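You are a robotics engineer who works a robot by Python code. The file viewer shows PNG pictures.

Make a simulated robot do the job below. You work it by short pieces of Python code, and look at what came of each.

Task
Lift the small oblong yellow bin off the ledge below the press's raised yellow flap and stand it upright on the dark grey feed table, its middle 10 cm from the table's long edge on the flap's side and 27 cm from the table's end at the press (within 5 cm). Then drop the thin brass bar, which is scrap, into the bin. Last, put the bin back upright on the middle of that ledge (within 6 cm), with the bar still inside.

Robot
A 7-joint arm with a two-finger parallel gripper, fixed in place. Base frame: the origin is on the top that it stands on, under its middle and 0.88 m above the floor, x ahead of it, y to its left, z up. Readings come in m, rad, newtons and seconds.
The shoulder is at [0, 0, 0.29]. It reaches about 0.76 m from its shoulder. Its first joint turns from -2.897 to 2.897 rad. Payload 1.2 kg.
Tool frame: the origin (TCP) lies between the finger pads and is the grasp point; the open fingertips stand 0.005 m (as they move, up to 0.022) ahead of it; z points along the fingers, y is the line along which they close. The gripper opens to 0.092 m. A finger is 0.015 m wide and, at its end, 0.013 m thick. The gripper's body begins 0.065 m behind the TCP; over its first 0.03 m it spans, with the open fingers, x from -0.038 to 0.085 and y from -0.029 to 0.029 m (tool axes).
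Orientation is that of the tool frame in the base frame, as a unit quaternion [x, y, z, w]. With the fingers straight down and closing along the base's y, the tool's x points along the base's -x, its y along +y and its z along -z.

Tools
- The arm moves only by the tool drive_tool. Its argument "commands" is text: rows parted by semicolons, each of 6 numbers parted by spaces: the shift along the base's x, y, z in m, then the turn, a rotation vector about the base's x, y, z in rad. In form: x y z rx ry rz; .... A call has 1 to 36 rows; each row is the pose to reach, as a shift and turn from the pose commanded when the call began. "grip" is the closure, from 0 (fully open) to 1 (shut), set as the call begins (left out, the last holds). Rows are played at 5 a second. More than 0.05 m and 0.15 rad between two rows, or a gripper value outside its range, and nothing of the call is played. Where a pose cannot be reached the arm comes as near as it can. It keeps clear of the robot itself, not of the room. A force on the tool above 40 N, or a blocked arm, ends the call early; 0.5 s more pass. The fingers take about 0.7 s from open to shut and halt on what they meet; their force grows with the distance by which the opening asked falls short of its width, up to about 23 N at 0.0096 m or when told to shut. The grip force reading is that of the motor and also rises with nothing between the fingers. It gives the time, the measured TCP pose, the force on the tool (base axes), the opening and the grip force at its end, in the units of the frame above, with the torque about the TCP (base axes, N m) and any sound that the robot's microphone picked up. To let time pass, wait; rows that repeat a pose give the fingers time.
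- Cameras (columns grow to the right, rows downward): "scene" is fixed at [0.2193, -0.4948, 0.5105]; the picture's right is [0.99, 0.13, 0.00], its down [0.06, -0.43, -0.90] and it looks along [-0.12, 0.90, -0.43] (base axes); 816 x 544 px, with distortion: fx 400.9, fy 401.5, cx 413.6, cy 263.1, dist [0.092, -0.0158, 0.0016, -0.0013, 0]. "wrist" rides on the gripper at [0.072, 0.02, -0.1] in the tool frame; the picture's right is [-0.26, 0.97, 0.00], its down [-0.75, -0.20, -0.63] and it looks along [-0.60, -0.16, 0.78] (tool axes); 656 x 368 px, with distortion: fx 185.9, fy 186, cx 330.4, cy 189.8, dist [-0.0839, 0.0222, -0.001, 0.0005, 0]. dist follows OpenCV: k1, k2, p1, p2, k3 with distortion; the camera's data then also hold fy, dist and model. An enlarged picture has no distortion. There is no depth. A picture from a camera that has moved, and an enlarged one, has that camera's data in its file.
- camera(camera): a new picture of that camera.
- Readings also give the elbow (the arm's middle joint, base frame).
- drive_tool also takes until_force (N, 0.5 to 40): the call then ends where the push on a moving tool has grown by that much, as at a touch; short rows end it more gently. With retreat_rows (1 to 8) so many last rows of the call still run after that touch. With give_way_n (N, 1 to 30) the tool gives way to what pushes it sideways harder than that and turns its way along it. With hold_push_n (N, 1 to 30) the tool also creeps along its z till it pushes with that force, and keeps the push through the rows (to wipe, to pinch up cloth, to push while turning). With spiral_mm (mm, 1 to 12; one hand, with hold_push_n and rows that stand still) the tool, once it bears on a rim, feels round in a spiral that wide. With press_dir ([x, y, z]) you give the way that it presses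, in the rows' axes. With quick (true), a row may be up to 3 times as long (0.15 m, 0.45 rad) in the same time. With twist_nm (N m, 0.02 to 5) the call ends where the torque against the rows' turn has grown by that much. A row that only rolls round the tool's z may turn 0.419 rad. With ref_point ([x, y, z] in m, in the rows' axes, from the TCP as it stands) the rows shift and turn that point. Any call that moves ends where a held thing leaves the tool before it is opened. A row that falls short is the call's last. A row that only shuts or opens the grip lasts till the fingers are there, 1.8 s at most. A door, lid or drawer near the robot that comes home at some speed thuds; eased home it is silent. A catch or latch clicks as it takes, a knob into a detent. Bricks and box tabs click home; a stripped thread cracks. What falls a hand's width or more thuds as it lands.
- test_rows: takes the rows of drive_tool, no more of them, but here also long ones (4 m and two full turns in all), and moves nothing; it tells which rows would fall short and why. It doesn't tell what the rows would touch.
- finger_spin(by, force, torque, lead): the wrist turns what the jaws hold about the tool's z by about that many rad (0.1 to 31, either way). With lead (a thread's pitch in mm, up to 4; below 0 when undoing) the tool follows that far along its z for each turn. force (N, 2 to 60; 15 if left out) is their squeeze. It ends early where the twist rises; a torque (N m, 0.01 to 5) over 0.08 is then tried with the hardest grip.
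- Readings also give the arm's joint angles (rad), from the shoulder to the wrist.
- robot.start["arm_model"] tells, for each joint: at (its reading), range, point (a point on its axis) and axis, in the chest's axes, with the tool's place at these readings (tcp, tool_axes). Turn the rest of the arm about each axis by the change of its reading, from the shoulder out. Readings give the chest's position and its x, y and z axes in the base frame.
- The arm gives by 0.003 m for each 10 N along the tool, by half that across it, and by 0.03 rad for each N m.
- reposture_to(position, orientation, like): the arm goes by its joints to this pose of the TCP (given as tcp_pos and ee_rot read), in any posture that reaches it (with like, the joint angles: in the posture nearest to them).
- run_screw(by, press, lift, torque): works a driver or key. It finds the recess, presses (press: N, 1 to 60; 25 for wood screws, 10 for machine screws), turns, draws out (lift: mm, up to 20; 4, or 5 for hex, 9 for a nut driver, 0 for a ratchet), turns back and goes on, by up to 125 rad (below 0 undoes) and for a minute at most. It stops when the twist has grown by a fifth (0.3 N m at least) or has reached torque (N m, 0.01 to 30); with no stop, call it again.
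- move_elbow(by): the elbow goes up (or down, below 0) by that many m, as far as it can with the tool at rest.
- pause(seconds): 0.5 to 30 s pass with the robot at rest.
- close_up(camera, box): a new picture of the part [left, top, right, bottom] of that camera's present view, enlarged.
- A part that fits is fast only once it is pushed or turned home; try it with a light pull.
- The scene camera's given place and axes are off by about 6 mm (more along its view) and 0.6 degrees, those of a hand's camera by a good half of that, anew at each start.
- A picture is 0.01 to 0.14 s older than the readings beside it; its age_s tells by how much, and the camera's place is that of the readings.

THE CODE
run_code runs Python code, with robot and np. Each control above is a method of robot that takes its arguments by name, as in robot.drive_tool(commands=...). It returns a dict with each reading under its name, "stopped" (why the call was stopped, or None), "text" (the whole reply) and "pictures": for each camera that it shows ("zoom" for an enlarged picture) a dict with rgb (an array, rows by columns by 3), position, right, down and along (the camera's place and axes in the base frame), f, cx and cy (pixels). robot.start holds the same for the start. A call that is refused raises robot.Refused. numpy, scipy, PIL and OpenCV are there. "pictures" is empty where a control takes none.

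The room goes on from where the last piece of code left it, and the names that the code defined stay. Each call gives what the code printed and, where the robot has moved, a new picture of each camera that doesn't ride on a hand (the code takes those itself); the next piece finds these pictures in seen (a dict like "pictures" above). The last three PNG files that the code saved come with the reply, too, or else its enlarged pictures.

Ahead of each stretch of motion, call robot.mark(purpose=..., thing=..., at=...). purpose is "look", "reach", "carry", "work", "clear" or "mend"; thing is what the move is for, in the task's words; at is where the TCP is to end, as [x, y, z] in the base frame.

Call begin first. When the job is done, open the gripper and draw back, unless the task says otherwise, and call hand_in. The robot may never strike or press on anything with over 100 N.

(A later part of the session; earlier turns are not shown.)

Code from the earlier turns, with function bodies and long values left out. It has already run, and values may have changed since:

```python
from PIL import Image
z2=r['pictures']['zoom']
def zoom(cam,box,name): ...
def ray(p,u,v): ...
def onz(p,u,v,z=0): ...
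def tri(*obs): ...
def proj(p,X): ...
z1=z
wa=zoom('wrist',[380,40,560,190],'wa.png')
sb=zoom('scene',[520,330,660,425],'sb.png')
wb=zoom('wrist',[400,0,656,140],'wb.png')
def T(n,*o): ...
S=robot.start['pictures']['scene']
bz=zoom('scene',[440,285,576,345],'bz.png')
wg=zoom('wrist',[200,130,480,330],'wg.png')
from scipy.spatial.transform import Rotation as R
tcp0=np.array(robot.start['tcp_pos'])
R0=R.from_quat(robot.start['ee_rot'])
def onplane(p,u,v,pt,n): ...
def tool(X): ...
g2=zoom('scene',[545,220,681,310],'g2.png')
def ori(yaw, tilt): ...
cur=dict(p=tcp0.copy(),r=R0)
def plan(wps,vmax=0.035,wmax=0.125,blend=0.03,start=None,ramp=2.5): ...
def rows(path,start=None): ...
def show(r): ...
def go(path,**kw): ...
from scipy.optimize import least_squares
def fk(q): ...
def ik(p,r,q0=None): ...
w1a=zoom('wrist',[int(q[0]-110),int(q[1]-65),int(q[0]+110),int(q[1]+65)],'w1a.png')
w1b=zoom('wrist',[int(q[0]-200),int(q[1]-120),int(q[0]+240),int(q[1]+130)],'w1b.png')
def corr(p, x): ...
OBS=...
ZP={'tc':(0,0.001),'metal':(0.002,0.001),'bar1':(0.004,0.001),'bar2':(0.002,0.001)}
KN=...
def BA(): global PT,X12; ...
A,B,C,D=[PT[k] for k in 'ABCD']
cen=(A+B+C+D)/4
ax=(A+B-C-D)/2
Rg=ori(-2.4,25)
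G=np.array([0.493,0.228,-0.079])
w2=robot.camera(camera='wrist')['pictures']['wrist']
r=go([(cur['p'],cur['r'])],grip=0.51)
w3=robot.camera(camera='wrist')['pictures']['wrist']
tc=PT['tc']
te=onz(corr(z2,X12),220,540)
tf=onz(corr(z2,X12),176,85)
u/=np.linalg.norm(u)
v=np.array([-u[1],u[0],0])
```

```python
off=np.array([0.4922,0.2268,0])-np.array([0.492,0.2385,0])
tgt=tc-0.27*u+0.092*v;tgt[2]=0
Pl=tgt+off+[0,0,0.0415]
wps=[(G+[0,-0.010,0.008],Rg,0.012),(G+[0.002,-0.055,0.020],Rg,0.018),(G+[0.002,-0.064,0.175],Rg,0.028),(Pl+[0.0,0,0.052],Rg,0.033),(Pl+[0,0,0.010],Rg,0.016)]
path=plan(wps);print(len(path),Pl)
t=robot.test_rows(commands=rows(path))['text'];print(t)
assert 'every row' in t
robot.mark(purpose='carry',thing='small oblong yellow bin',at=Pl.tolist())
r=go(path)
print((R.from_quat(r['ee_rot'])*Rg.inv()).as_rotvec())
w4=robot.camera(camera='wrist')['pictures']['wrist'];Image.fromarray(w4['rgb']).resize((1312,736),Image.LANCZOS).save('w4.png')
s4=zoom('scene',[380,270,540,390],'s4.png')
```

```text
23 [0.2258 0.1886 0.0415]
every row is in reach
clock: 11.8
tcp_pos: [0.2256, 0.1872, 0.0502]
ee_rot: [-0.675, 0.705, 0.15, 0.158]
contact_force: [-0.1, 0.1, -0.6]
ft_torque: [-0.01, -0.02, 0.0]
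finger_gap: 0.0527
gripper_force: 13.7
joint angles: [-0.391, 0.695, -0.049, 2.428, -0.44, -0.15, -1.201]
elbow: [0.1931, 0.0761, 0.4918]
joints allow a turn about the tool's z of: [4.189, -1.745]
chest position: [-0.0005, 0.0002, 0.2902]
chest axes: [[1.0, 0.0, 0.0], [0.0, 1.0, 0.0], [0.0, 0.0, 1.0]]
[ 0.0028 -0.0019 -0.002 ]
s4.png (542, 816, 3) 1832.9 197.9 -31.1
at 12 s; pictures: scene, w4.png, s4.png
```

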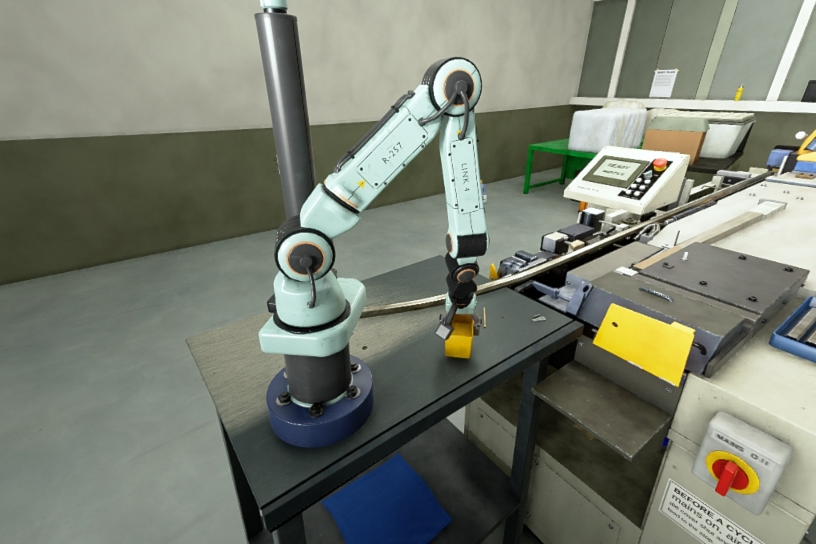

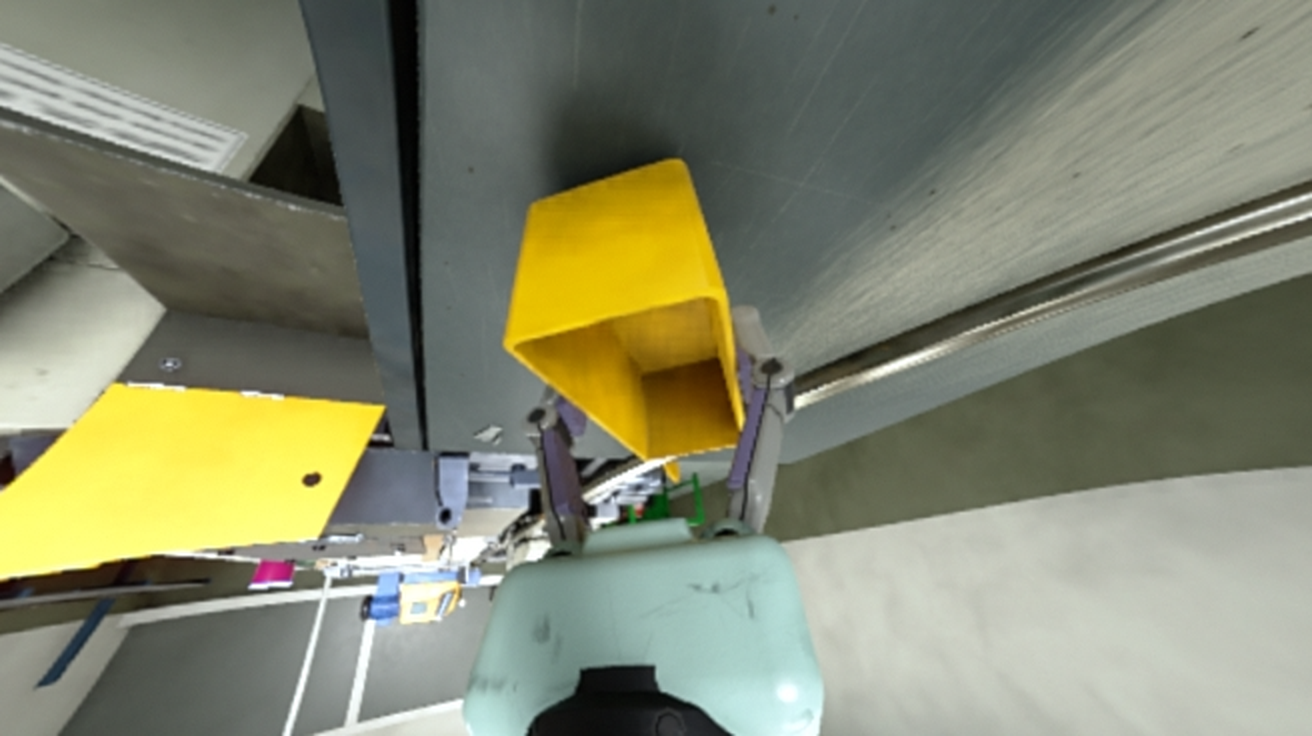

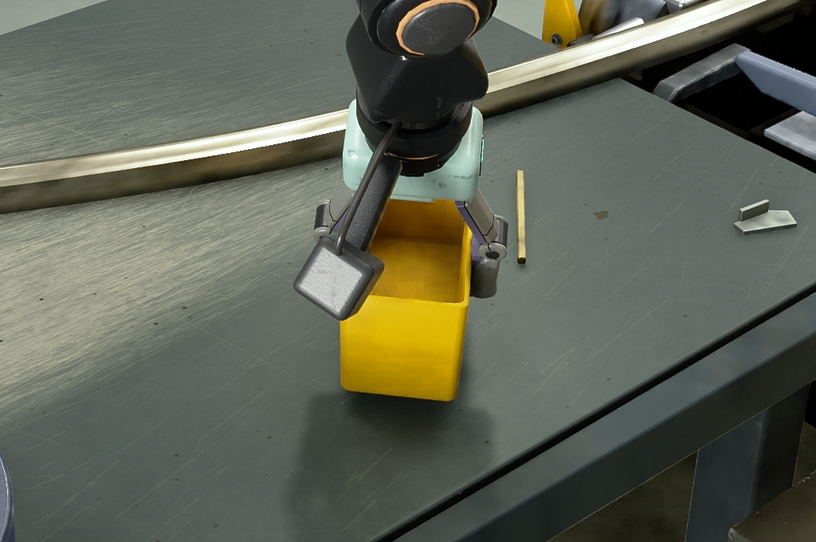

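```python
robot.mark(purpose='carry',thing='small oblong yellow bin',at=Pl.tolist())
p0=cur['p'].copy()
r=go([(p0+[0,0,-d],Rg) for d in (0.003,0.006,0.008,0.010,0.0115,0.013)],until_force=2.5)
print((R.from_quat(r['ee_rot'])*Rg.inv()).as_rotvec())
```

```text
clock: 13.7
tcp_pos: [0.2253, 0.189, 0.0408]
ee_rot: [-0.675, 0.705, 0.15, 0.159]
contact_force: [0.5, 0.3, 1.1]
ft_torque: [0.04, -0.04, 0.02]
finger_gap: 0.0527
gripper_force: 13.7
joint angles: [-0.391, 0.742, -0.045, 2.412, -0.44, -0.18, -1.211]
elbow: [0.198, 0.0794, 0.4846]
joints allow a turn about the tool's z of: [4.189, -1.745]
chest position: [-0.0005, 0.0002, 0.2902]
chest axes: [[1.0, 0.0, 0.0], [0.0, 1.0, 0.0], [0.0, 0.0, 1.0]]
stopped in row 6: the force on the tool changed by as much as was asked; the commanded pose now lies on the row's line, as far along as the tool got
[ 0.0042 -0.0033 -0.0023]
at 14 s; pictures: scene
```

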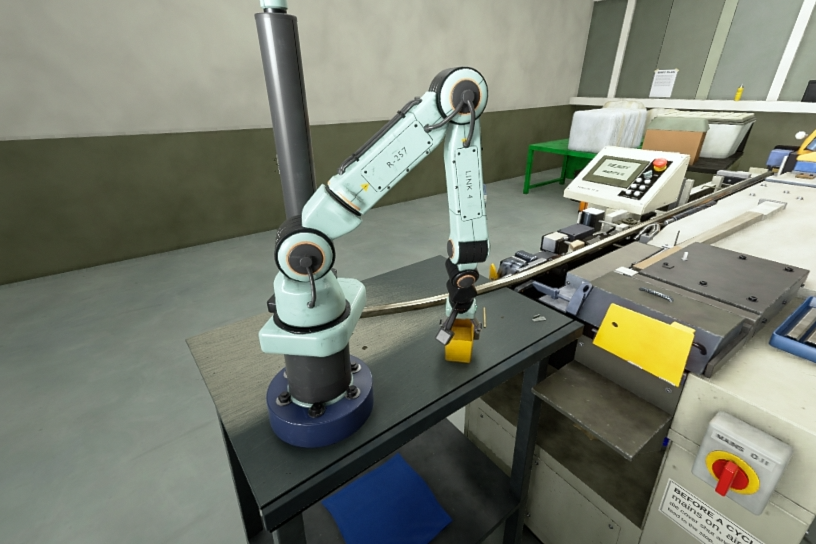

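```python
cur.update(p=np.array([p0[0],p0[1],0.0408]),r=Rg);Pset=cur['p'].copy()
robot.mark(purpose='clear',thing='small oblong yellow bin',at=Pset.tolist())
r=go([(cur['p'],cur['r'])],grip=0.12)
bar=(PT['bar1']+PT['bar2'])/2;Rb=ori(-1.5,0)
path=plan([(Pset+[0,0,0.055],ori(-2.4,19),0.02),(np.array([bar[0],bar[1],0.095]),Rb,0.028)])
t=robot.test_rows(commands=rows(path))['text'];print(t,len(path));assert 'every row' in t
robot.mark(purpose='reach',thing='thin brass bar',at=[bar[0],bar[1],0.022])
r=go(path)
w5=robot.camera(camera='wrist')['pictures']['wrist'];Image.fromarray(w5['rgb']).resize((1312,736),Image.LANCZOS).save('w5.png')
q=proj(w5,bar)[0];print(q)
w5a=zoom('wrist',[int(q[0]-70),int(q[1]-50),int(q[0]+70),int(q[1]+45)],'w5a.png')
print(proj(corr(w5a,X12),[PT['bar1'],PT['bar2']]))
s5=zoom('scene',[400,290,536,380],'s5.png')
```

```text
clock: 14.4
tcp_pos: [0.2253, 0.189, 0.0407]
ee_rot: [-0.675, 0.705, 0.15, 0.159]
contact_force: [0.3, -0.2, 0.0]
mean force: [-0.29, 0.14, 0.02]
ft_torque: [-0.03, 0.02, 0.0]
finger_gap: 0.0807
gripper_force: 0.1
joint angles: [-0.391, 0.742, -0.045, 2.412, -0.44, -0.18, -1.211]
elbow: [0.198, 0.0794, 0.4846]
joints allow a turn about the tool's z of: [4.189, -1.745]
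chest position: [-0.0005, 0.0002, 0.2902]
chest axes: [[1.0, 0.0, 0.0], [0.0, 1.0, 0.0], [0.0, 0.0, 1.0]]
every row is in reach 10
clock: 16.9
tcp_pos: [0.2814, 0.3055, 0.0955]
ee_rot: [-0.698, 0.716, 0.001, 0.001]
contact_force: [-0.1, -0.6, -0.1]
ft_torque: [0.0, 0.0, 0.0]
finger_gap: 0.0807
gripper_force: 0.1
joint angles: [-0.803, 0.752, 0.037, 1.702, 0.03, 0.686, -0.733]
elbow: [0.1534, 0.1577, 0.481]
joints allow a turn about the tool's z of: [4.189, -2.618]
chest position: [-0.0005, 0.0002, 0.2902]
chest axes: [[1.0, 0.0, 0.0], [0.0, 1.0, 0.0], [0.0, 0.0, 1.0]]
[329.2985 132.0352]
w5a.png (373, 656, 3) 701.0 333.6 421.2
[[357.2425 333.5848]
 [277.2633  60.995 ]]
s5.png (542, 816, 3) 2422.5 81.9 -158.8
at 17 s; pictures: scene, w5.png, w5a.png, s5.png
```

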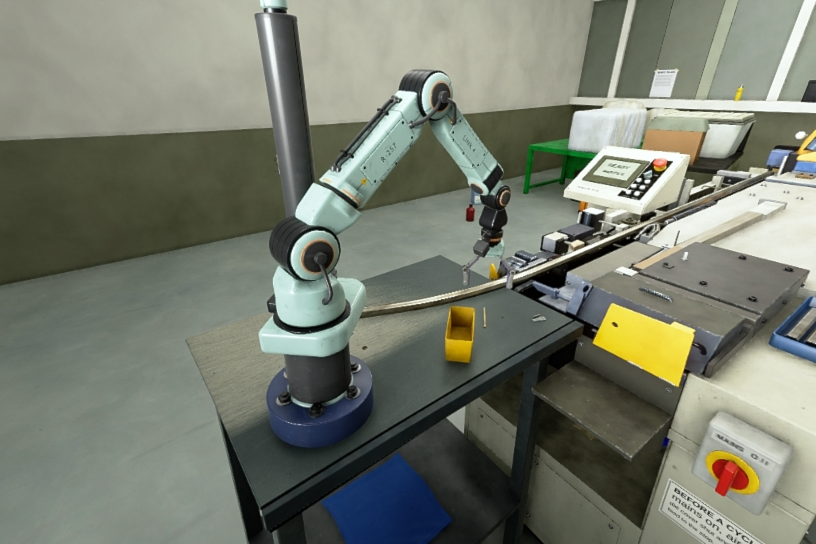

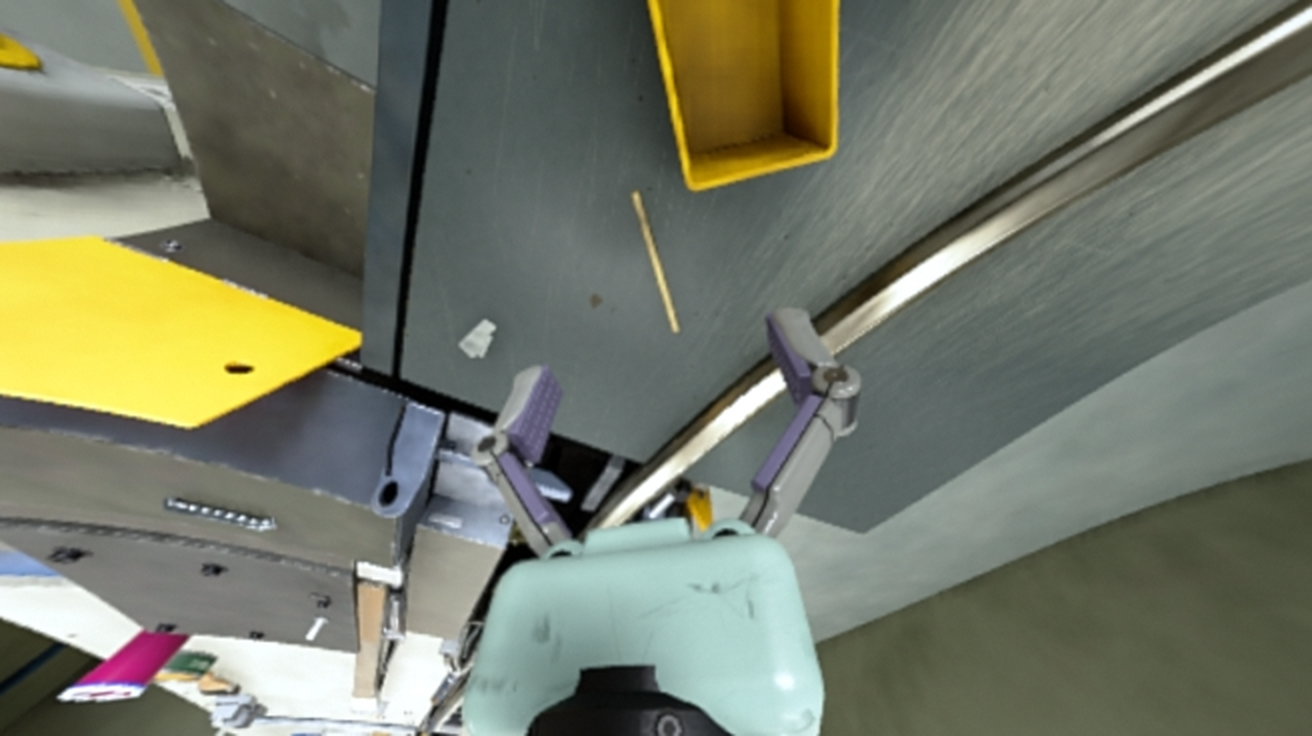

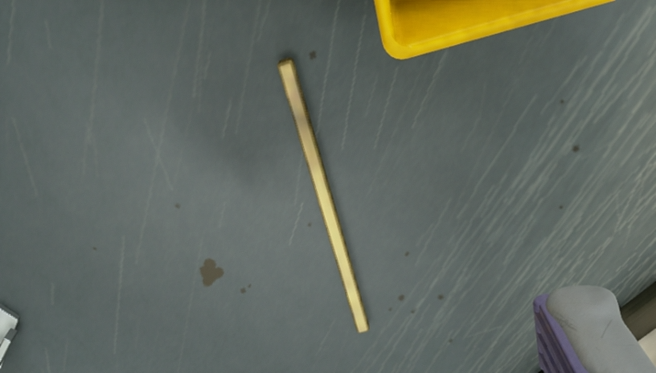

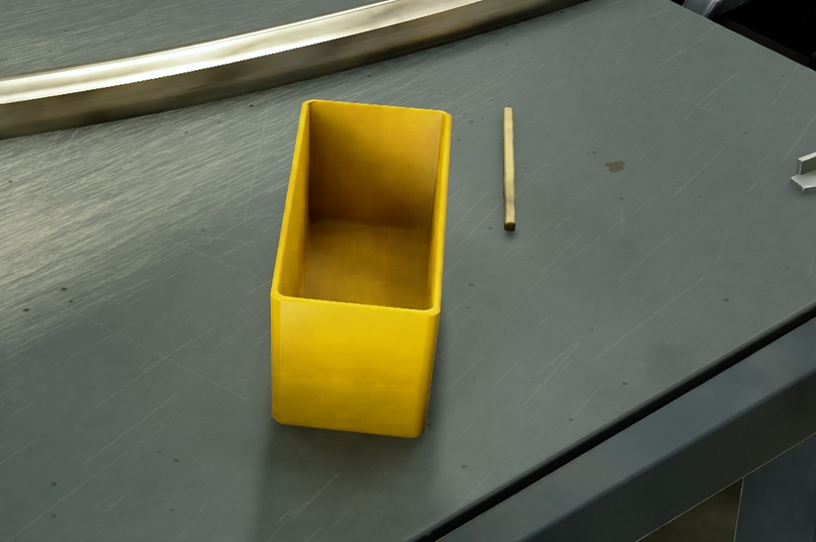

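```python
OBS['bar1']=[(s5,508,107),(w1b,529.5,265.5),(w5a,363,331)]
OBS['bar2']=[(s5,510,222.5),(w5a,286,63)]
ZP['bar1']=(0.004,0.0005);ZP['bar2']=(0.004,0.0005)
OBS['spot']=[(s5,615,166),(w5a,210,272)];ZP['spot']=(0,0.0005)
OBS['A2']=[(s5,302,99),(w5,418.5,77.5)]
OBS['B2']=[(s5,453,111),(w5a,387,63)]
OBS['tc'].append((w5,200,188))
OBS['fhole'].append((w5,119,184))
OBS['far']=[(z2,176,85),(w5,432,266)];ZP['far']=(0,0.001)
BA()
c=[onz(corr(s5,X12),*q,0.052) for q in [(302,99),(453,111),(440,316),(270,296)]]
print(np.array(c));bc=np.mean(c,0);print(bc,'from end',(tc-bc)@u,'from edge',(bc-tc)@v)
print(onz(corr(s5,X12),271,423),onz(corr(s5,X12),423,439))
for cam,pts in ((s5,[(508,107),(510,222.5)]),(w5a,[(363,331),(286,63)])):
    b=[onz(corr(cam,X12),*q,0.004) for q in pts];d=b[0]-b[1];print(np.mean(b,0),np.linalg.norm(d),np.degrees(np.arctan2(-d[0],d[1])))
```

```text
[ 0.001   0.0042 -0.0071  0.0062 -0.0007 -0.0064  0.0022 -0.002  -0.0051
 -0.0022  0.     -0.0054] rms 0.598331195841826 2.432226485084763
A [ 0.4673  0.2987 -0.0655]
B [ 0.5216  0.3017 -0.0682]
C [ 0.5164  0.1762 -0.0666]
D [ 0.463   0.177  -0.0677]
D' [ 0.4659  0.1793 -0.1175]
C' [ 0.5141  0.1782 -0.1177]
L1 [ 0.3905  0.2256 -0.122 ]
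L2 [ 0.5408  0.076  -0.1207]
L3 [ 0.6547  0.191  -0.1184]
tc [ 0.4807  0.3276 -0.0006]
rc [0.4989 0.307  0.0021]
f1 [ 0.5254  0.3086 -0.0444]
f2 [ 0.6474  0.1894 -0.0445]
fhole [0.5484 0.2779 0.0275]
scr [ 0.5095  0.3289 -0.0651]
scr2 [ 0.6424  0.2051 -0.069 ]
metal [0.4191 0.3158 0.002 ]
bar1 [0.2823 0.3459 0.0035]
bar2 [0.2804 0.264  0.0039]
spot [ 0.3224  0.3139 -0.    ]
A2 [0.202  0.2629 0.05  ]
B2 [0.2562 0.261  0.0508]
far [0.1526 0.647  0.0003]
[[0.2021 0.2598 0.052 ]
 [0.2565 0.2592 0.052 ]
 [0.2519 0.1343 0.052 ]
 [0.1982 0.1373 0.052 ]]
[0.2272 0.1977 0.052 ] from end 0.27076407947878944 from edge 0.08897330743013172
[0.2004 0.1398 0.    ] [0.2499 0.1386 0.    ]
[0.2814 0.304  0.004 ] 0.08258250335081126 -0.88525199683064
[0.2809 0.3049 0.004 ] 0.08143364441828263 -1.2390925103305133
at 17 s; pictures: none, as the robot has not moved
```

```python
Bp=np.array([0.2815,0.305,0.0228]);Rb=ori(-1.2,0)
robot.mark(purpose='reach',thing='thin brass bar',at=Bp.tolist())
r=go(plan([(Bp+[0,0,0.006],Rb)],vmax=0.018),grip=0.74)
p0=cur['p'].copy()
w6=robot.camera(camera='wrist')['pictures']['wrist']
q=proj(w6,[0.2815,0.305,0.01])[0]
w6a=zoom('wrist',[int(q[0]-90),int(q[1]-60),int(q[0]+90),int(q[1]+60)],'w6a.png')
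s6=zoom('scene',[420,270,556,360],'s6.png')
```

```text
clock: 18.7
tcp_pos: [0.2807, 0.3054, 0.0289]
ee_rot: [-0.701, 0.713, 0.002, 0.001]
contact_force: [-0.5, -0.2, 0.0]
ft_torque: [-0.02, 0.0, -0.01]
finger_gap: 0.0235
gripper_force: 0.1
joint angles: [-0.806, 0.923, 0.033, 1.679, 0.03, 0.538, -0.74]
elbow: [0.171, 0.1826, 0.4377]
joints allow a turn about the tool's z of: [4.189, -2.618]
chest position: [-0.0005, 0.0002, 0.2902]
chest axes: [[1.0, 0.0, 0.0], [0.0, 1.0, 0.0], [0.0, 0.0, 1.0]]
w6a.png (373, 656, 3) 560.5 332.9 251.6
s6.png (542, 816, 3) 2428.1 -38.5 -40.7
at 19 s; pictures: scene, w6a.png, s6.png
```

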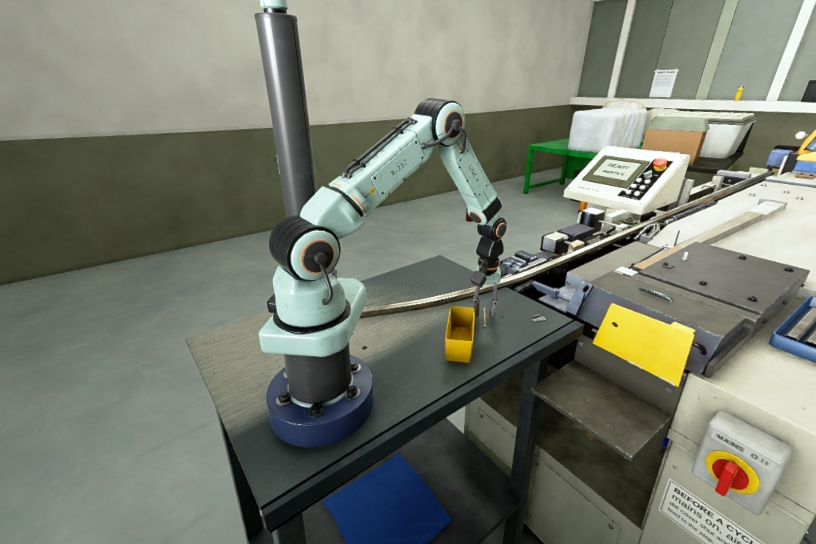

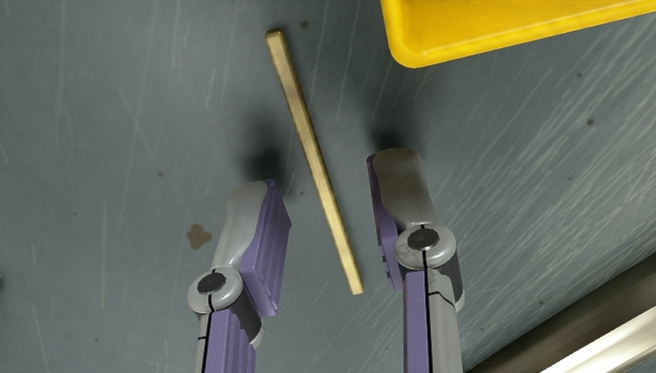

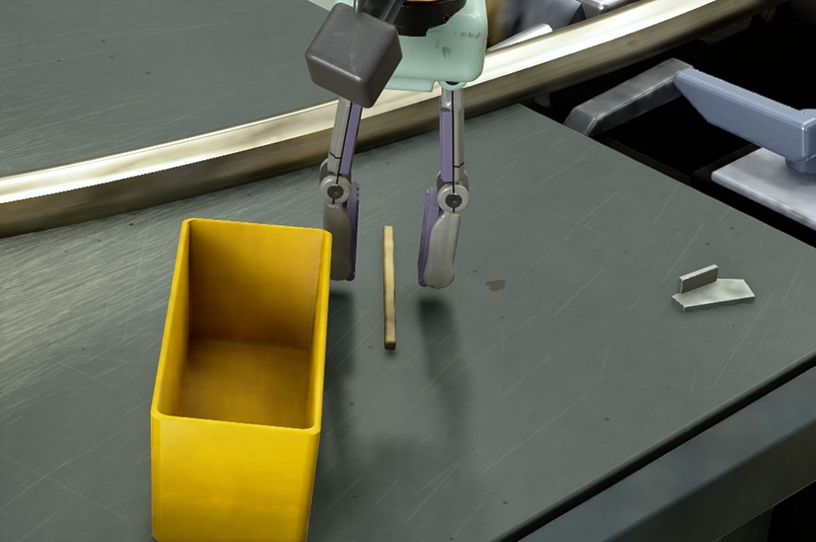

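```python
r=go([(p0+[0,0,-d],Rb) for d in (0.003,0.005,0.0065,0.0075)],until_force=2.0)
if r['stopped']: cur.update(p=np.array([p0[0],p0[1],r['tcp_pos'][2]]),r=Rb)
r=go([(cur['p'],cur['r'])],grip=1.0)
w7a=zoom('wrist',[int(q[0]-90),int(q[1]-60),int(q[0]+90),int(q[1]+60)],'w7a.png')
s7=zoom('scene',[420,270,556,360],'s7.png')
```

```text
clock: 20.4
tcp_pos: [0.2814, 0.3041, 0.0219]
ee_rot: [-0.701, 0.713, 0.002, 0.001]
contact_force: [-0.7, 0.1, 0.4]
ft_torque: [-0.04, -0.01, 0.02]
finger_gap: 0.0235
gripper_force: 0.1
joint angles: [-0.805, 0.942, 0.031, 1.672, 0.028, 0.525, -0.744]
elbow: [0.1745, 0.1851, 0.4361]
joints allow a turn about the tool's z of: [4.189, -2.618]
chest position: [-0.0005, 0.0002, 0.2902]
chest axes: [[1.0, 0.0, 0.0], [0.0, 1.0, 0.0], [0.0, 0.0, 1.0]]
stopped in row 4: the force on the tool changed by as much as was asked; the commanded pose now lies on the row's line, as far along as the tool got
clock: 21.2
tcp_pos: [0.2814, 0.3042, 0.022]
ee_rot: [-0.701, 0.713, 0.002, 0.001]
contact_force: [0.1, 0.3, 0.7]
mean force: [-0.17, -0.18, 0.44]
ft_torque: [0.02, -0.02, 0.01]
finger_gap: 0.0045
gripper_force: 20.8
joint angles: [-0.805, 0.942, 0.031, 1.672, 0.028, 0.525, -0.744]
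elbow: [0.1745, 0.1851, 0.4361]
joints allow a turn about the tool's z of: [4.189, -2.618]
chest position: [-0.0005, 0.0002, 0.2902]
chest axes: [[1.0, 0.0, 0.0], [0.0, 1.0, 0.0], [0.0, 0.0, 1.0]]
w7a.png (373, 656, 3) 560.5 332.9 251.6
s7.png (542, 816, 3) 2428.1 -38.5 -40.7
at 21 s; pictures: scene, w7a.png, s7.png
```

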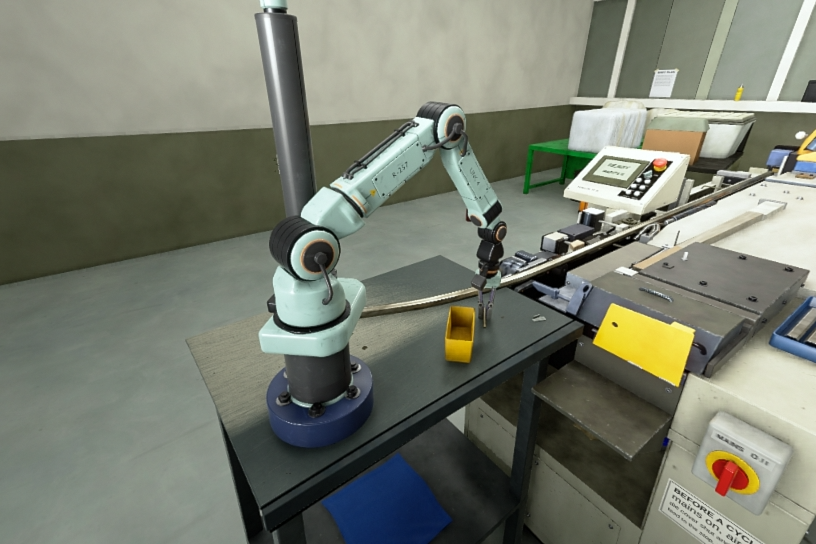

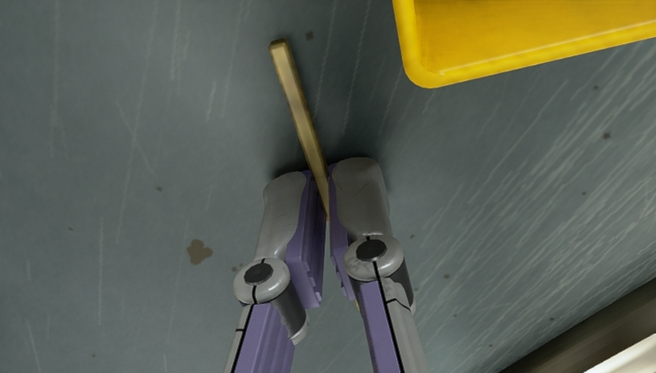

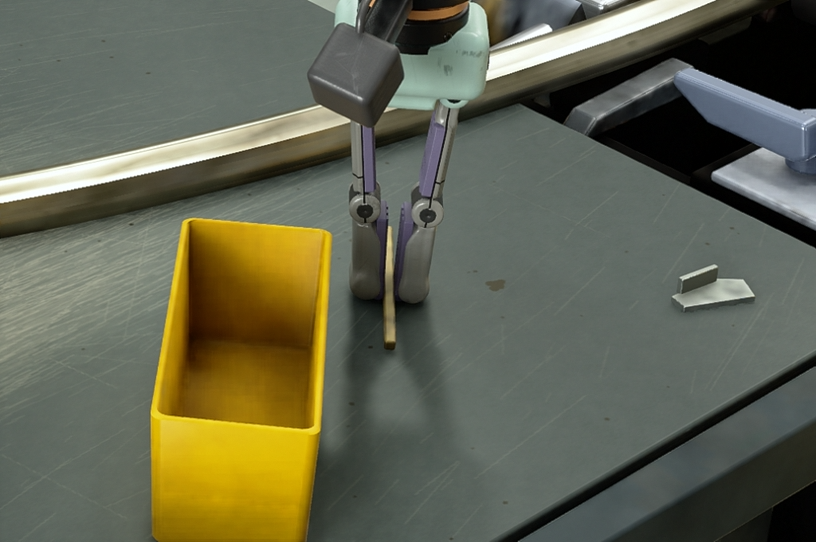

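```python
Dp=np.array([0.2262,0.200,0.056]);Rd=ori(-2.3,0)
path=plan([(np.array([0.2815,0.303,0.102]),Rb,0.022),(Dp+[0,0,0.046],Rd,0.026),(Dp,Rd,0.015)])
t=robot.test_rows(commands=rows(path))['text'];print(t,len(path));assert 'every row' in t
robot.mark(purpose='carry',thing='thin brass bar',at=Dp.tolist())
r=go(path)
w8a=zoom('wrist',[200,70,470,260],'w8a.png')
s8=zoom('scene',[400,275,536,375],'s8.png')
```

```text
every row is in reach 14
clock: 24.4
tcp_pos: [0.2255, 0.1993, 0.0551]
ee_rot: [-0.695, 0.719, 0.001, -0.001]
contact_force: [1.1, 0.1, 0.2]
ft_torque: [0.02, 0.02, -0.02]
finger_gap: 0.0045
gripper_force: 20.8
joint angles: [-0.721, 0.649, 0.002, 2.217, 0.0, 0.278, -0.813]
elbow: [0.1483, 0.1328, 0.5038]
joints allow a turn about the tool's z of: [3.84, -2.269]
chest position: [-0.0005, 0.0002, 0.2902]
chest axes: [[1.0, 0.0, 0.0], [0.0, 1.0, 0.0], [0.0, 0.0, 1.0]]
w8a.png (373, 656, 3) 343.8 318.8 235.9
s8.png (542, 816, 3) 2193.3 112.7 -64.2
at 24 s; pictures: scene, w8a.png, s8.png
```

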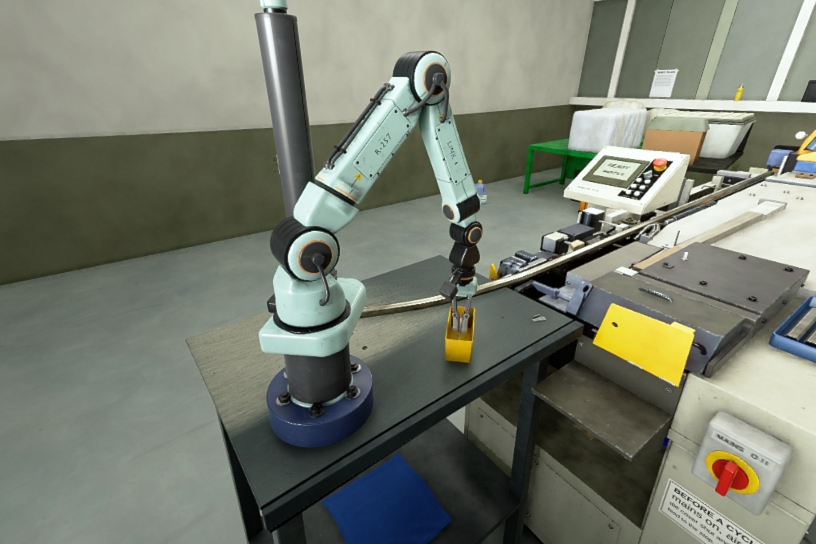

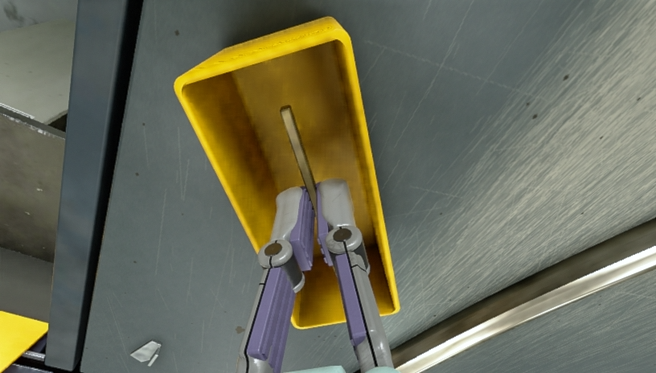

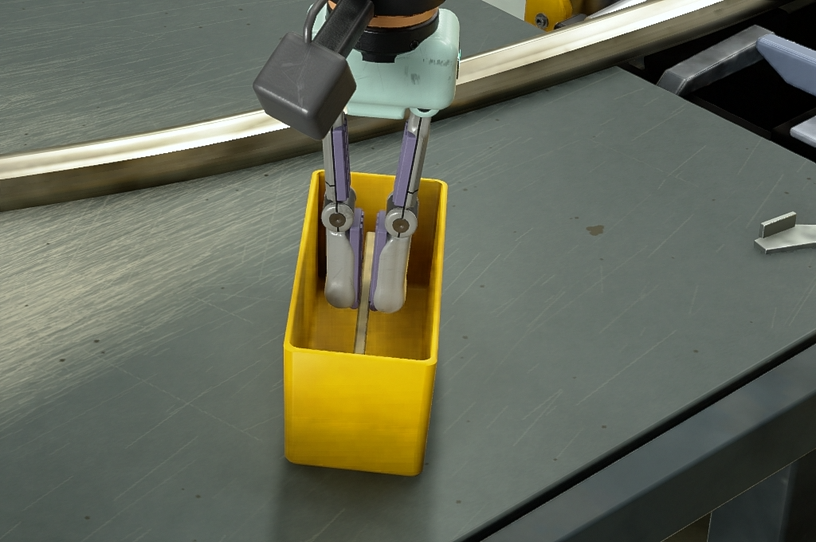

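```python
Up=np.array([0.226,0.196,0.090])
robot.mark(purpose='clear',thing='thin brass bar',at=Up.tolist())
r=go([(cur['p'],cur['r'])],grip=0.85)
r=go(plan([(Up,ori(-2.4,5))],vmax=0.018,ramp=2))
w9a=zoom('wrist',[200,60,470,250],'w9a.png')
s9=zoom('scene',[400,275,536,375],'s9.png')
```

```text
clock: 25.1
tcp_pos: [0.2256, 0.1993, 0.0551]
ee_rot: [-0.694, 0.72, 0.001, -0.001]
contact_force: [0.1, -0.1, 0.1]
mean force: [-0.13, 0.15, -0.05]
ft_torque: [-0.01, -0.03, 0.01]
finger_gap: 0.0141
gripper_force: 0.1
joint angles: [-0.721, 0.649, 0.002, 2.217, 0.0, 0.278, -0.81]
elbow: [0.1483, 0.1328, 0.5038]
joints allow a turn about the tool's z of: [3.84, -2.269]
chest position: [-0.0005, 0.0002, 0.2902]
chest axes: [[1.0, 0.0, 0.0], [0.0, 1.0, 0.0], [0.0, 0.0, 1.0]]
clock: 26.5
tcp_pos: [0.2246, 0.1957, 0.0903]
ee_rot: [-0.693, 0.72, 0.032, 0.031]
contact_force: [-0.6, 0.3, 0.0]
ft_torque: [0.0, -0.02, -0.01]
finger_gap: 0.0141
gripper_force: 0.0
joint angles: [-0.66, 0.504, -0.003, 2.288, -0.073, 0.291, -0.853]
elbow: [0.1317, 0.1004, 0.5289]
joints allow a turn about the tool's z of: [3.84, -2.094]
chest position: [-0.0005, 0.0002, 0.2902]
chest axes: [[1.0, 0.0, 0.0], [0.0, 1.0, 0.0], [0.0, 0.0, 1.0]]
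w9a.png (373, 656, 3) 342.9 318.9 255.8
s9.png (542, 816, 3) 2193.3 112.7 -64.2
at 26 s; pictures: scene, w9a.png, s9.png
```

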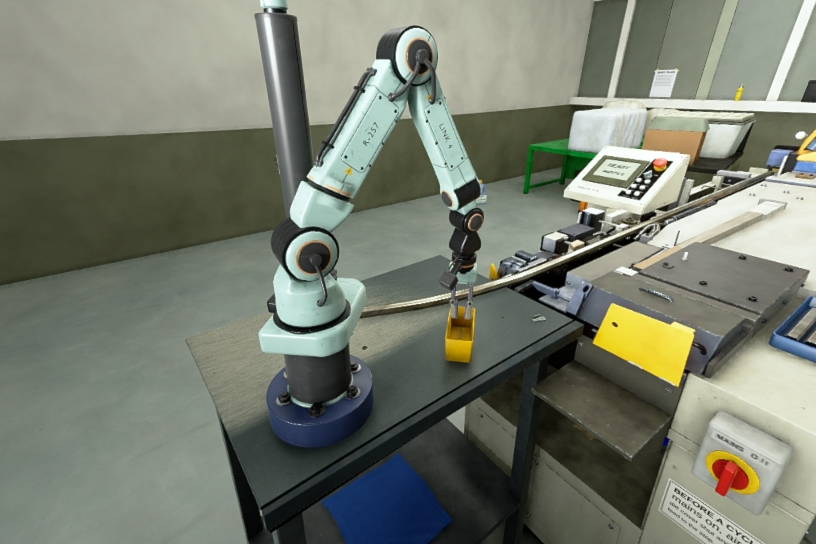

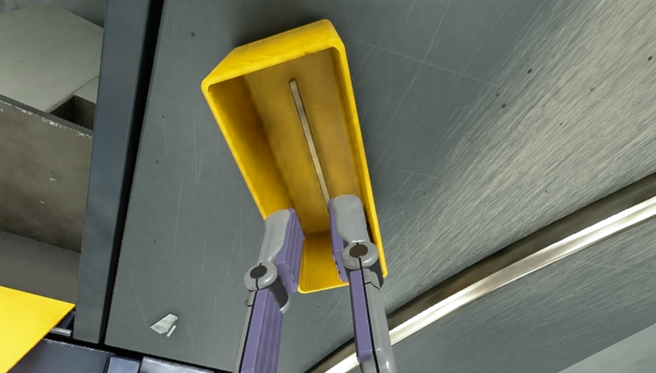

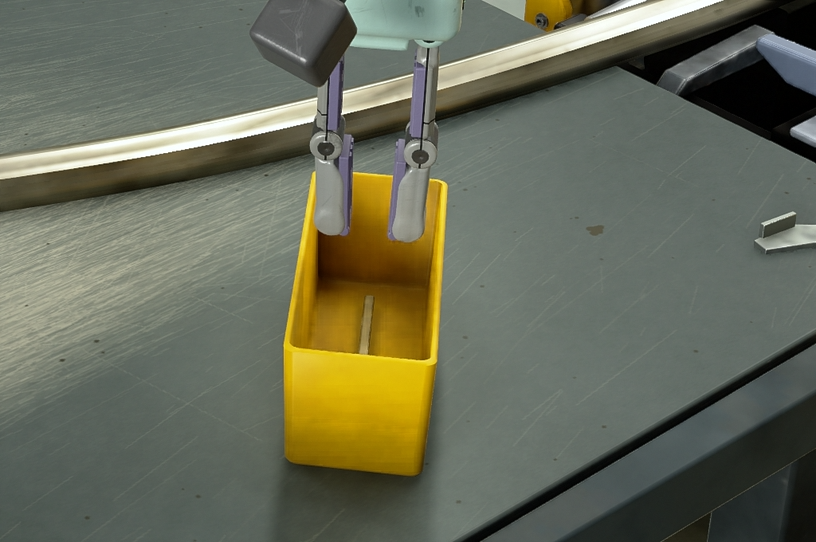

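```python
G2=np.array([0.2258,0.1895,0.0412])
path=plan([(np.array([0.2256,0.184,0.083]),Rg),(G2,Rg,0.014)],wmax=0.085,ramp=2)
for p_,r_ in path:print(p_)
t=robot.test_rows(commands=rows(path))['text'];print(t,len(path));assert 'every row' in t
robot.mark(purpose='reach',thing='small oblong yellow bin',at=G2.tolist())
r=go(path,grip=0.12)
assert not r['stopped'] and np.linalg.norm(r['contact_force'])<3
r=go([(cur['p'],cur['r'])],grip=0.51);rg2=r
w10=robot.camera(camera='wrist')['pictures']['wrist'];Image.fromarray(w10['rgb']).resize((1312,736),Image.LANCZOS).save('w10.png')
s10=zoom('scene',[400,275,536,375],'s10.png')
L=zoom('scene',[510,330,700,470],'L.png')
```

```text
[0.226  0.1954 0.0896]
[0.2259 0.1934 0.0885]
[0.2258 0.1908 0.087 ]
[0.2257 0.1882 0.0855]
[0.2257 0.1858 0.0834]
[0.2256 0.1851 0.077 ]
[0.2257 0.1862 0.0659]
[0.2257 0.1879 0.0536]
[0.2258 0.1891 0.0443]
[0.2258 0.1895 0.0412]
every row is in reach 10
clock: 28.8
tcp_pos: [0.226, 0.1897, 0.04]
ee_rot: [-0.676, 0.705, 0.148, 0.157]
contact_force: [-0.8, -0.2, -0.2]
ft_torque: [0.0, 0.01, -0.01]
finger_gap: 0.0805
gripper_force: 0.0
joint angles: [-0.391, 0.738, -0.035, 2.414, -0.424, -0.178, -1.204]
elbow: [0.2021, 0.0824, 0.4876]
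joints allow a turn about the tool's z of: [4.189, -1.745]
chest position: [-0.0005, 0.0002, 0.2902]
chest axes: [[1.0, 0.0, 0.0], [0.0, 1.0, 0.0], [0.0, 0.0, 1.0]]
clock: 29.5
tcp_pos: [0.2246, 0.1891, 0.0427]
ee_rot: [-0.676, 0.705, 0.149, 0.157]
contact_force: [0.2, 0.2, 2.6]
mean force: [-0.23, -0.08, 1.44]
ft_torque: [0.14, 0.04, -0.01]
finger_gap: 0.0528
gripper_force: 17.0
joint angles: [-0.389, 0.737, -0.035, 2.414, -0.426, -0.176, -1.204]
elbow: [0.1998, 0.0788, 0.4833]
joints allow a turn about the tool's z of: [4.189, -1.745]
chest position: [-0.0005, 0.0002, 0.2902]
chest axes: [[1.0, 0.0, 0.0], [0.0, 1.0, 0.0], [0.0, 0.0, 1.0]]
s10.png (542, 816, 3) 2193.3 112.7 -64.2
L.png (542, 816, 3) 1586.2 -323.0 -252.7
at 30 s; pictures: scene, w10.png, s10.png, L.png
```

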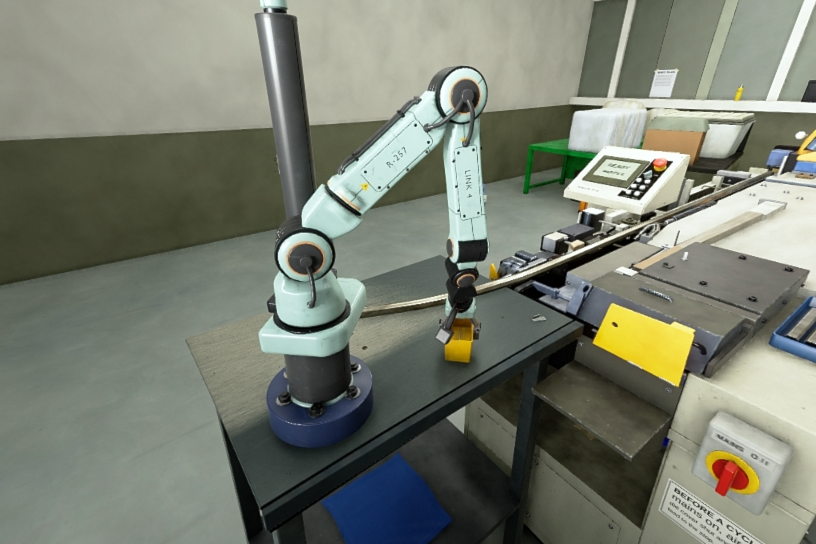

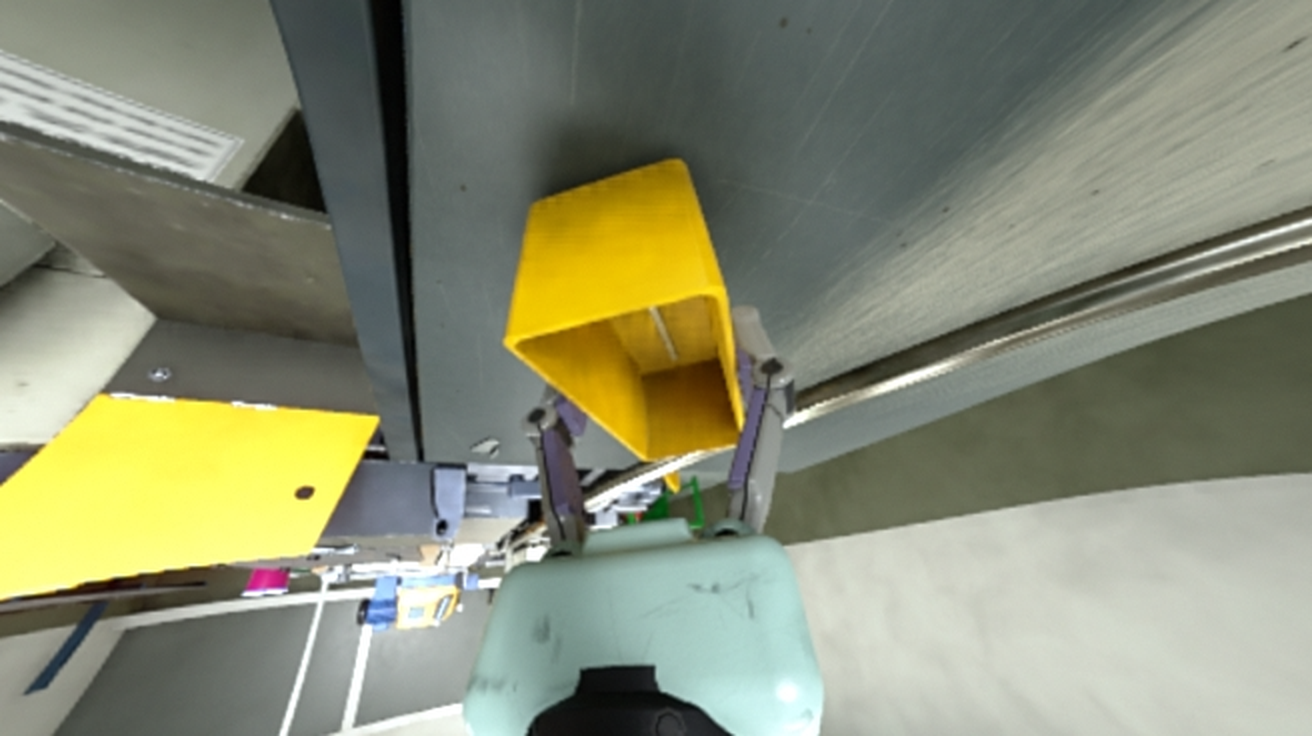

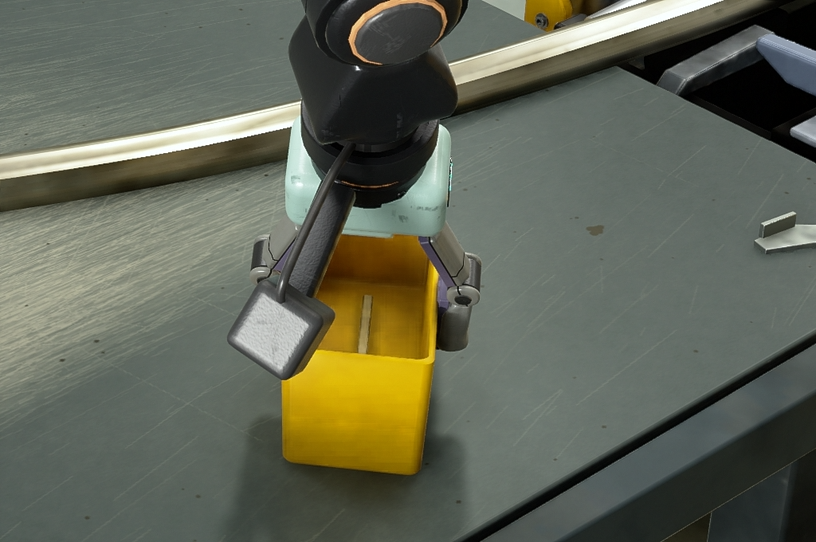

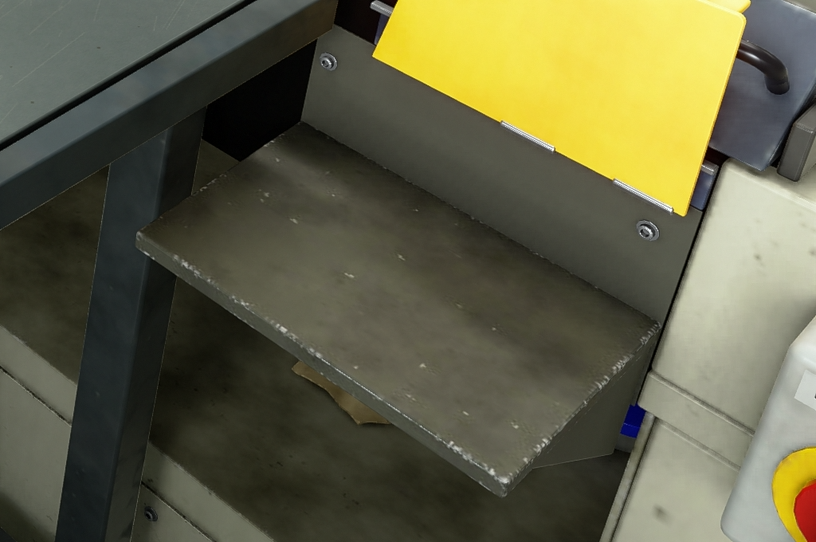

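```python
Lc=[onz(corr(L,X12),*q_,-0.12) for q_ in [(136,235),(506,486),(660,324),(302,122)]];print(np.array(Lc));lm=np.mean(Lc,0);print('ledge middle',lm,(PT['L1']+PT['L3'])/2)
F=np.array([0.5155,0.193,-0.078])
path=plan([(G2+[0.012,0,0.052],Rg,0.02),(np.array([0.498,0.166,0.095]),Rg,0.033),(np.array([0.506,0.174,-0.025]),Rg,0.025),(F+[0,0,0.010],Rg,0.015)])
t=robot.test_rows(commands=rows(path+[(F+[0,0,-0.006],Rg)]))['text'];print(t,len(path));assert 'every row' in t
robot.mark(purpose='carry',thing='small oblong yellow bin',at=F.tolist())
r=go(path)
print((R.from_quat(r['ee_rot'])*Rg.inv()).as_rotvec())
w11=robot.camera(camera='wrist')['pictures']['wrist'];Image.fromarray(w11['rgb']).resize((1312,736),Image.LANCZOS).save('w11.png')
s11=zoom('scene',[510,330,700,470],'s11.png')
```

```text
[[ 0.3896  0.2233 -0.12  ]
 [ 0.5413  0.0746 -0.12  ]
 [ 0.6566  0.1931 -0.12  ]
 [ 0.5053  0.3411 -0.12  ]]
ledge middle [ 0.5232  0.208  -0.12  ] [ 0.5226  0.2083 -0.1202]
every row is in reach 22
clock: 34.3
tcp_pos: [0.5161, 0.192, -0.0666]
ee_rot: [-0.676, 0.704, 0.149, 0.157]
contact_force: [0.5, -1.0, -0.4]
ft_torque: [-0.02, 0.01, 0.02]
finger_gap: 0.0528
gripper_force: 14.1
joint angles: [-0.134, 1.689, 0.133, 0.463, -0.468, 0.862, -1.04]
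elbow: [0.2831, 0.0434, 0.2274]
joints allow a turn about the tool's z of: [5.061, -2.094]
chest position: [-0.0005, 0.0002, 0.2902]
chest axes: [[1.0, 0.0, 0.0], [0.0, 1.0, 0.0], [0.0, 0.0, 1.0]]
[ 0.     -0.0025  0.0008]
s11.png (542, 816, 3) 1586.2 -323.0 -252.7
at 34 s; pictures: scene, w11.png, s11.png
```

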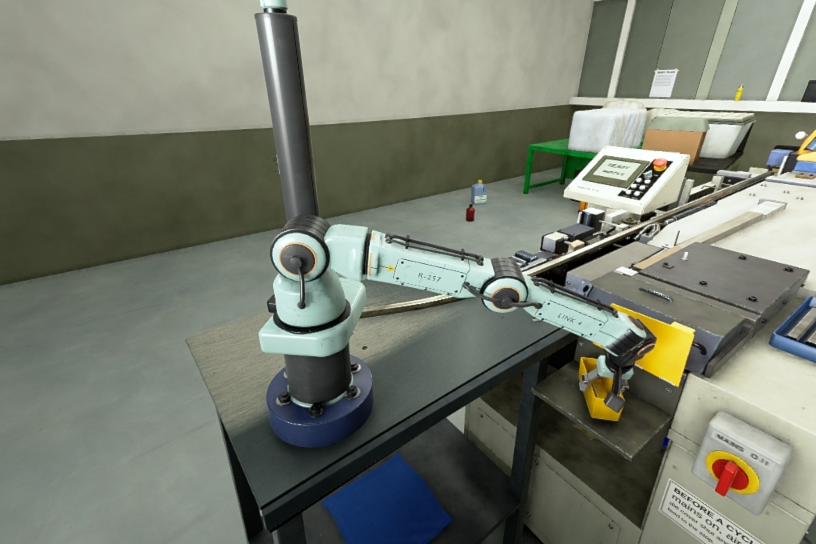

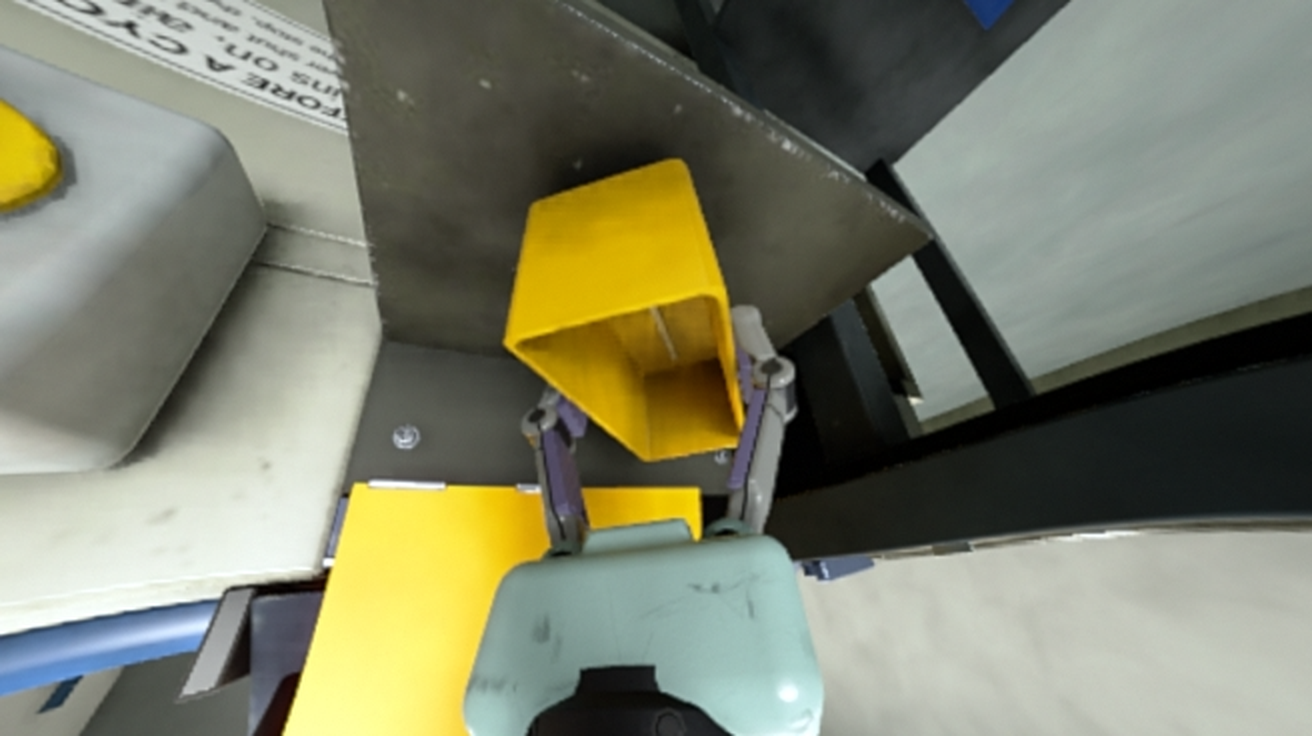

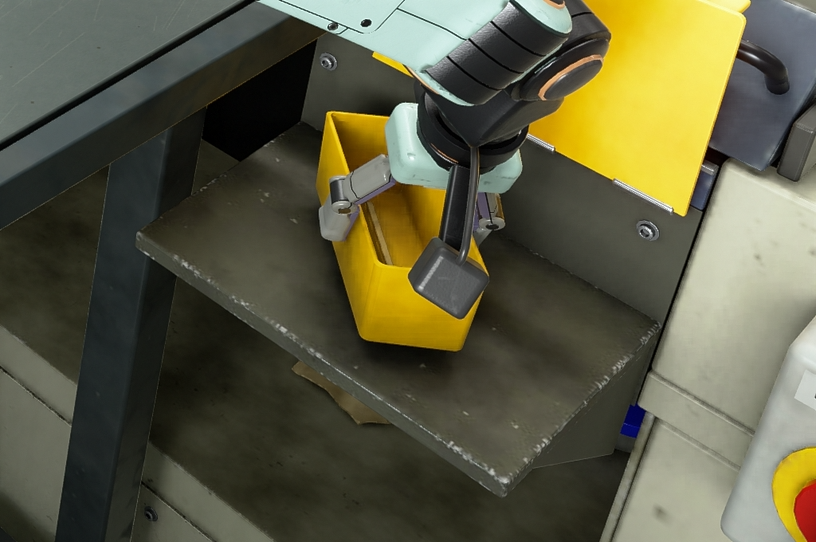

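```python
p0=cur['p'].copy()
r=go([(p0+[0,0,-d],Rg) for d in (0.003,0.006,0.008,0.010,0.0115,0.013,0.0145)],until_force=2.5)
if r['stopped']: cur.update(p=np.array([p0[0],p0[1],r['tcp_pos'][2]]),r=Rg)
s12=zoom('scene',[510,330,700,470],'s12.png')
```

```text
clock: 36.2
tcp_pos: [0.5145, 0.1911, -0.0782]
ee_rot: [-0.675, 0.705, 0.148, 0.157]
contact_force: [0.2, -0.9, -0.1]
ft_torque: [0.02, -0.04, 0.0]
finger_gap: 0.0528
gripper_force: 13.3
joint angles: [-0.136, 1.744, 0.159, 0.394, -0.442, 0.887, -1.066]
elbow: [0.2761, 0.0417, 0.2121]
joints allow a turn about the tool's z of: [5.061, -1.92]
chest position: [-0.0005, 0.0002, 0.2902]
chest axes: [[1.0, 0.0, 0.0], [0.0, 1.0, 0.0], [0.0, 0.0, 1.0]]
stopped in row 7: the force on the tool changed by as much as was asked; the commanded pose now lies on the row's line, as far along as the tool got
s12.png (542, 816, 3) 1586.2 -323.0 -252.7
at 36 s; pictures: scene, s12.png
```

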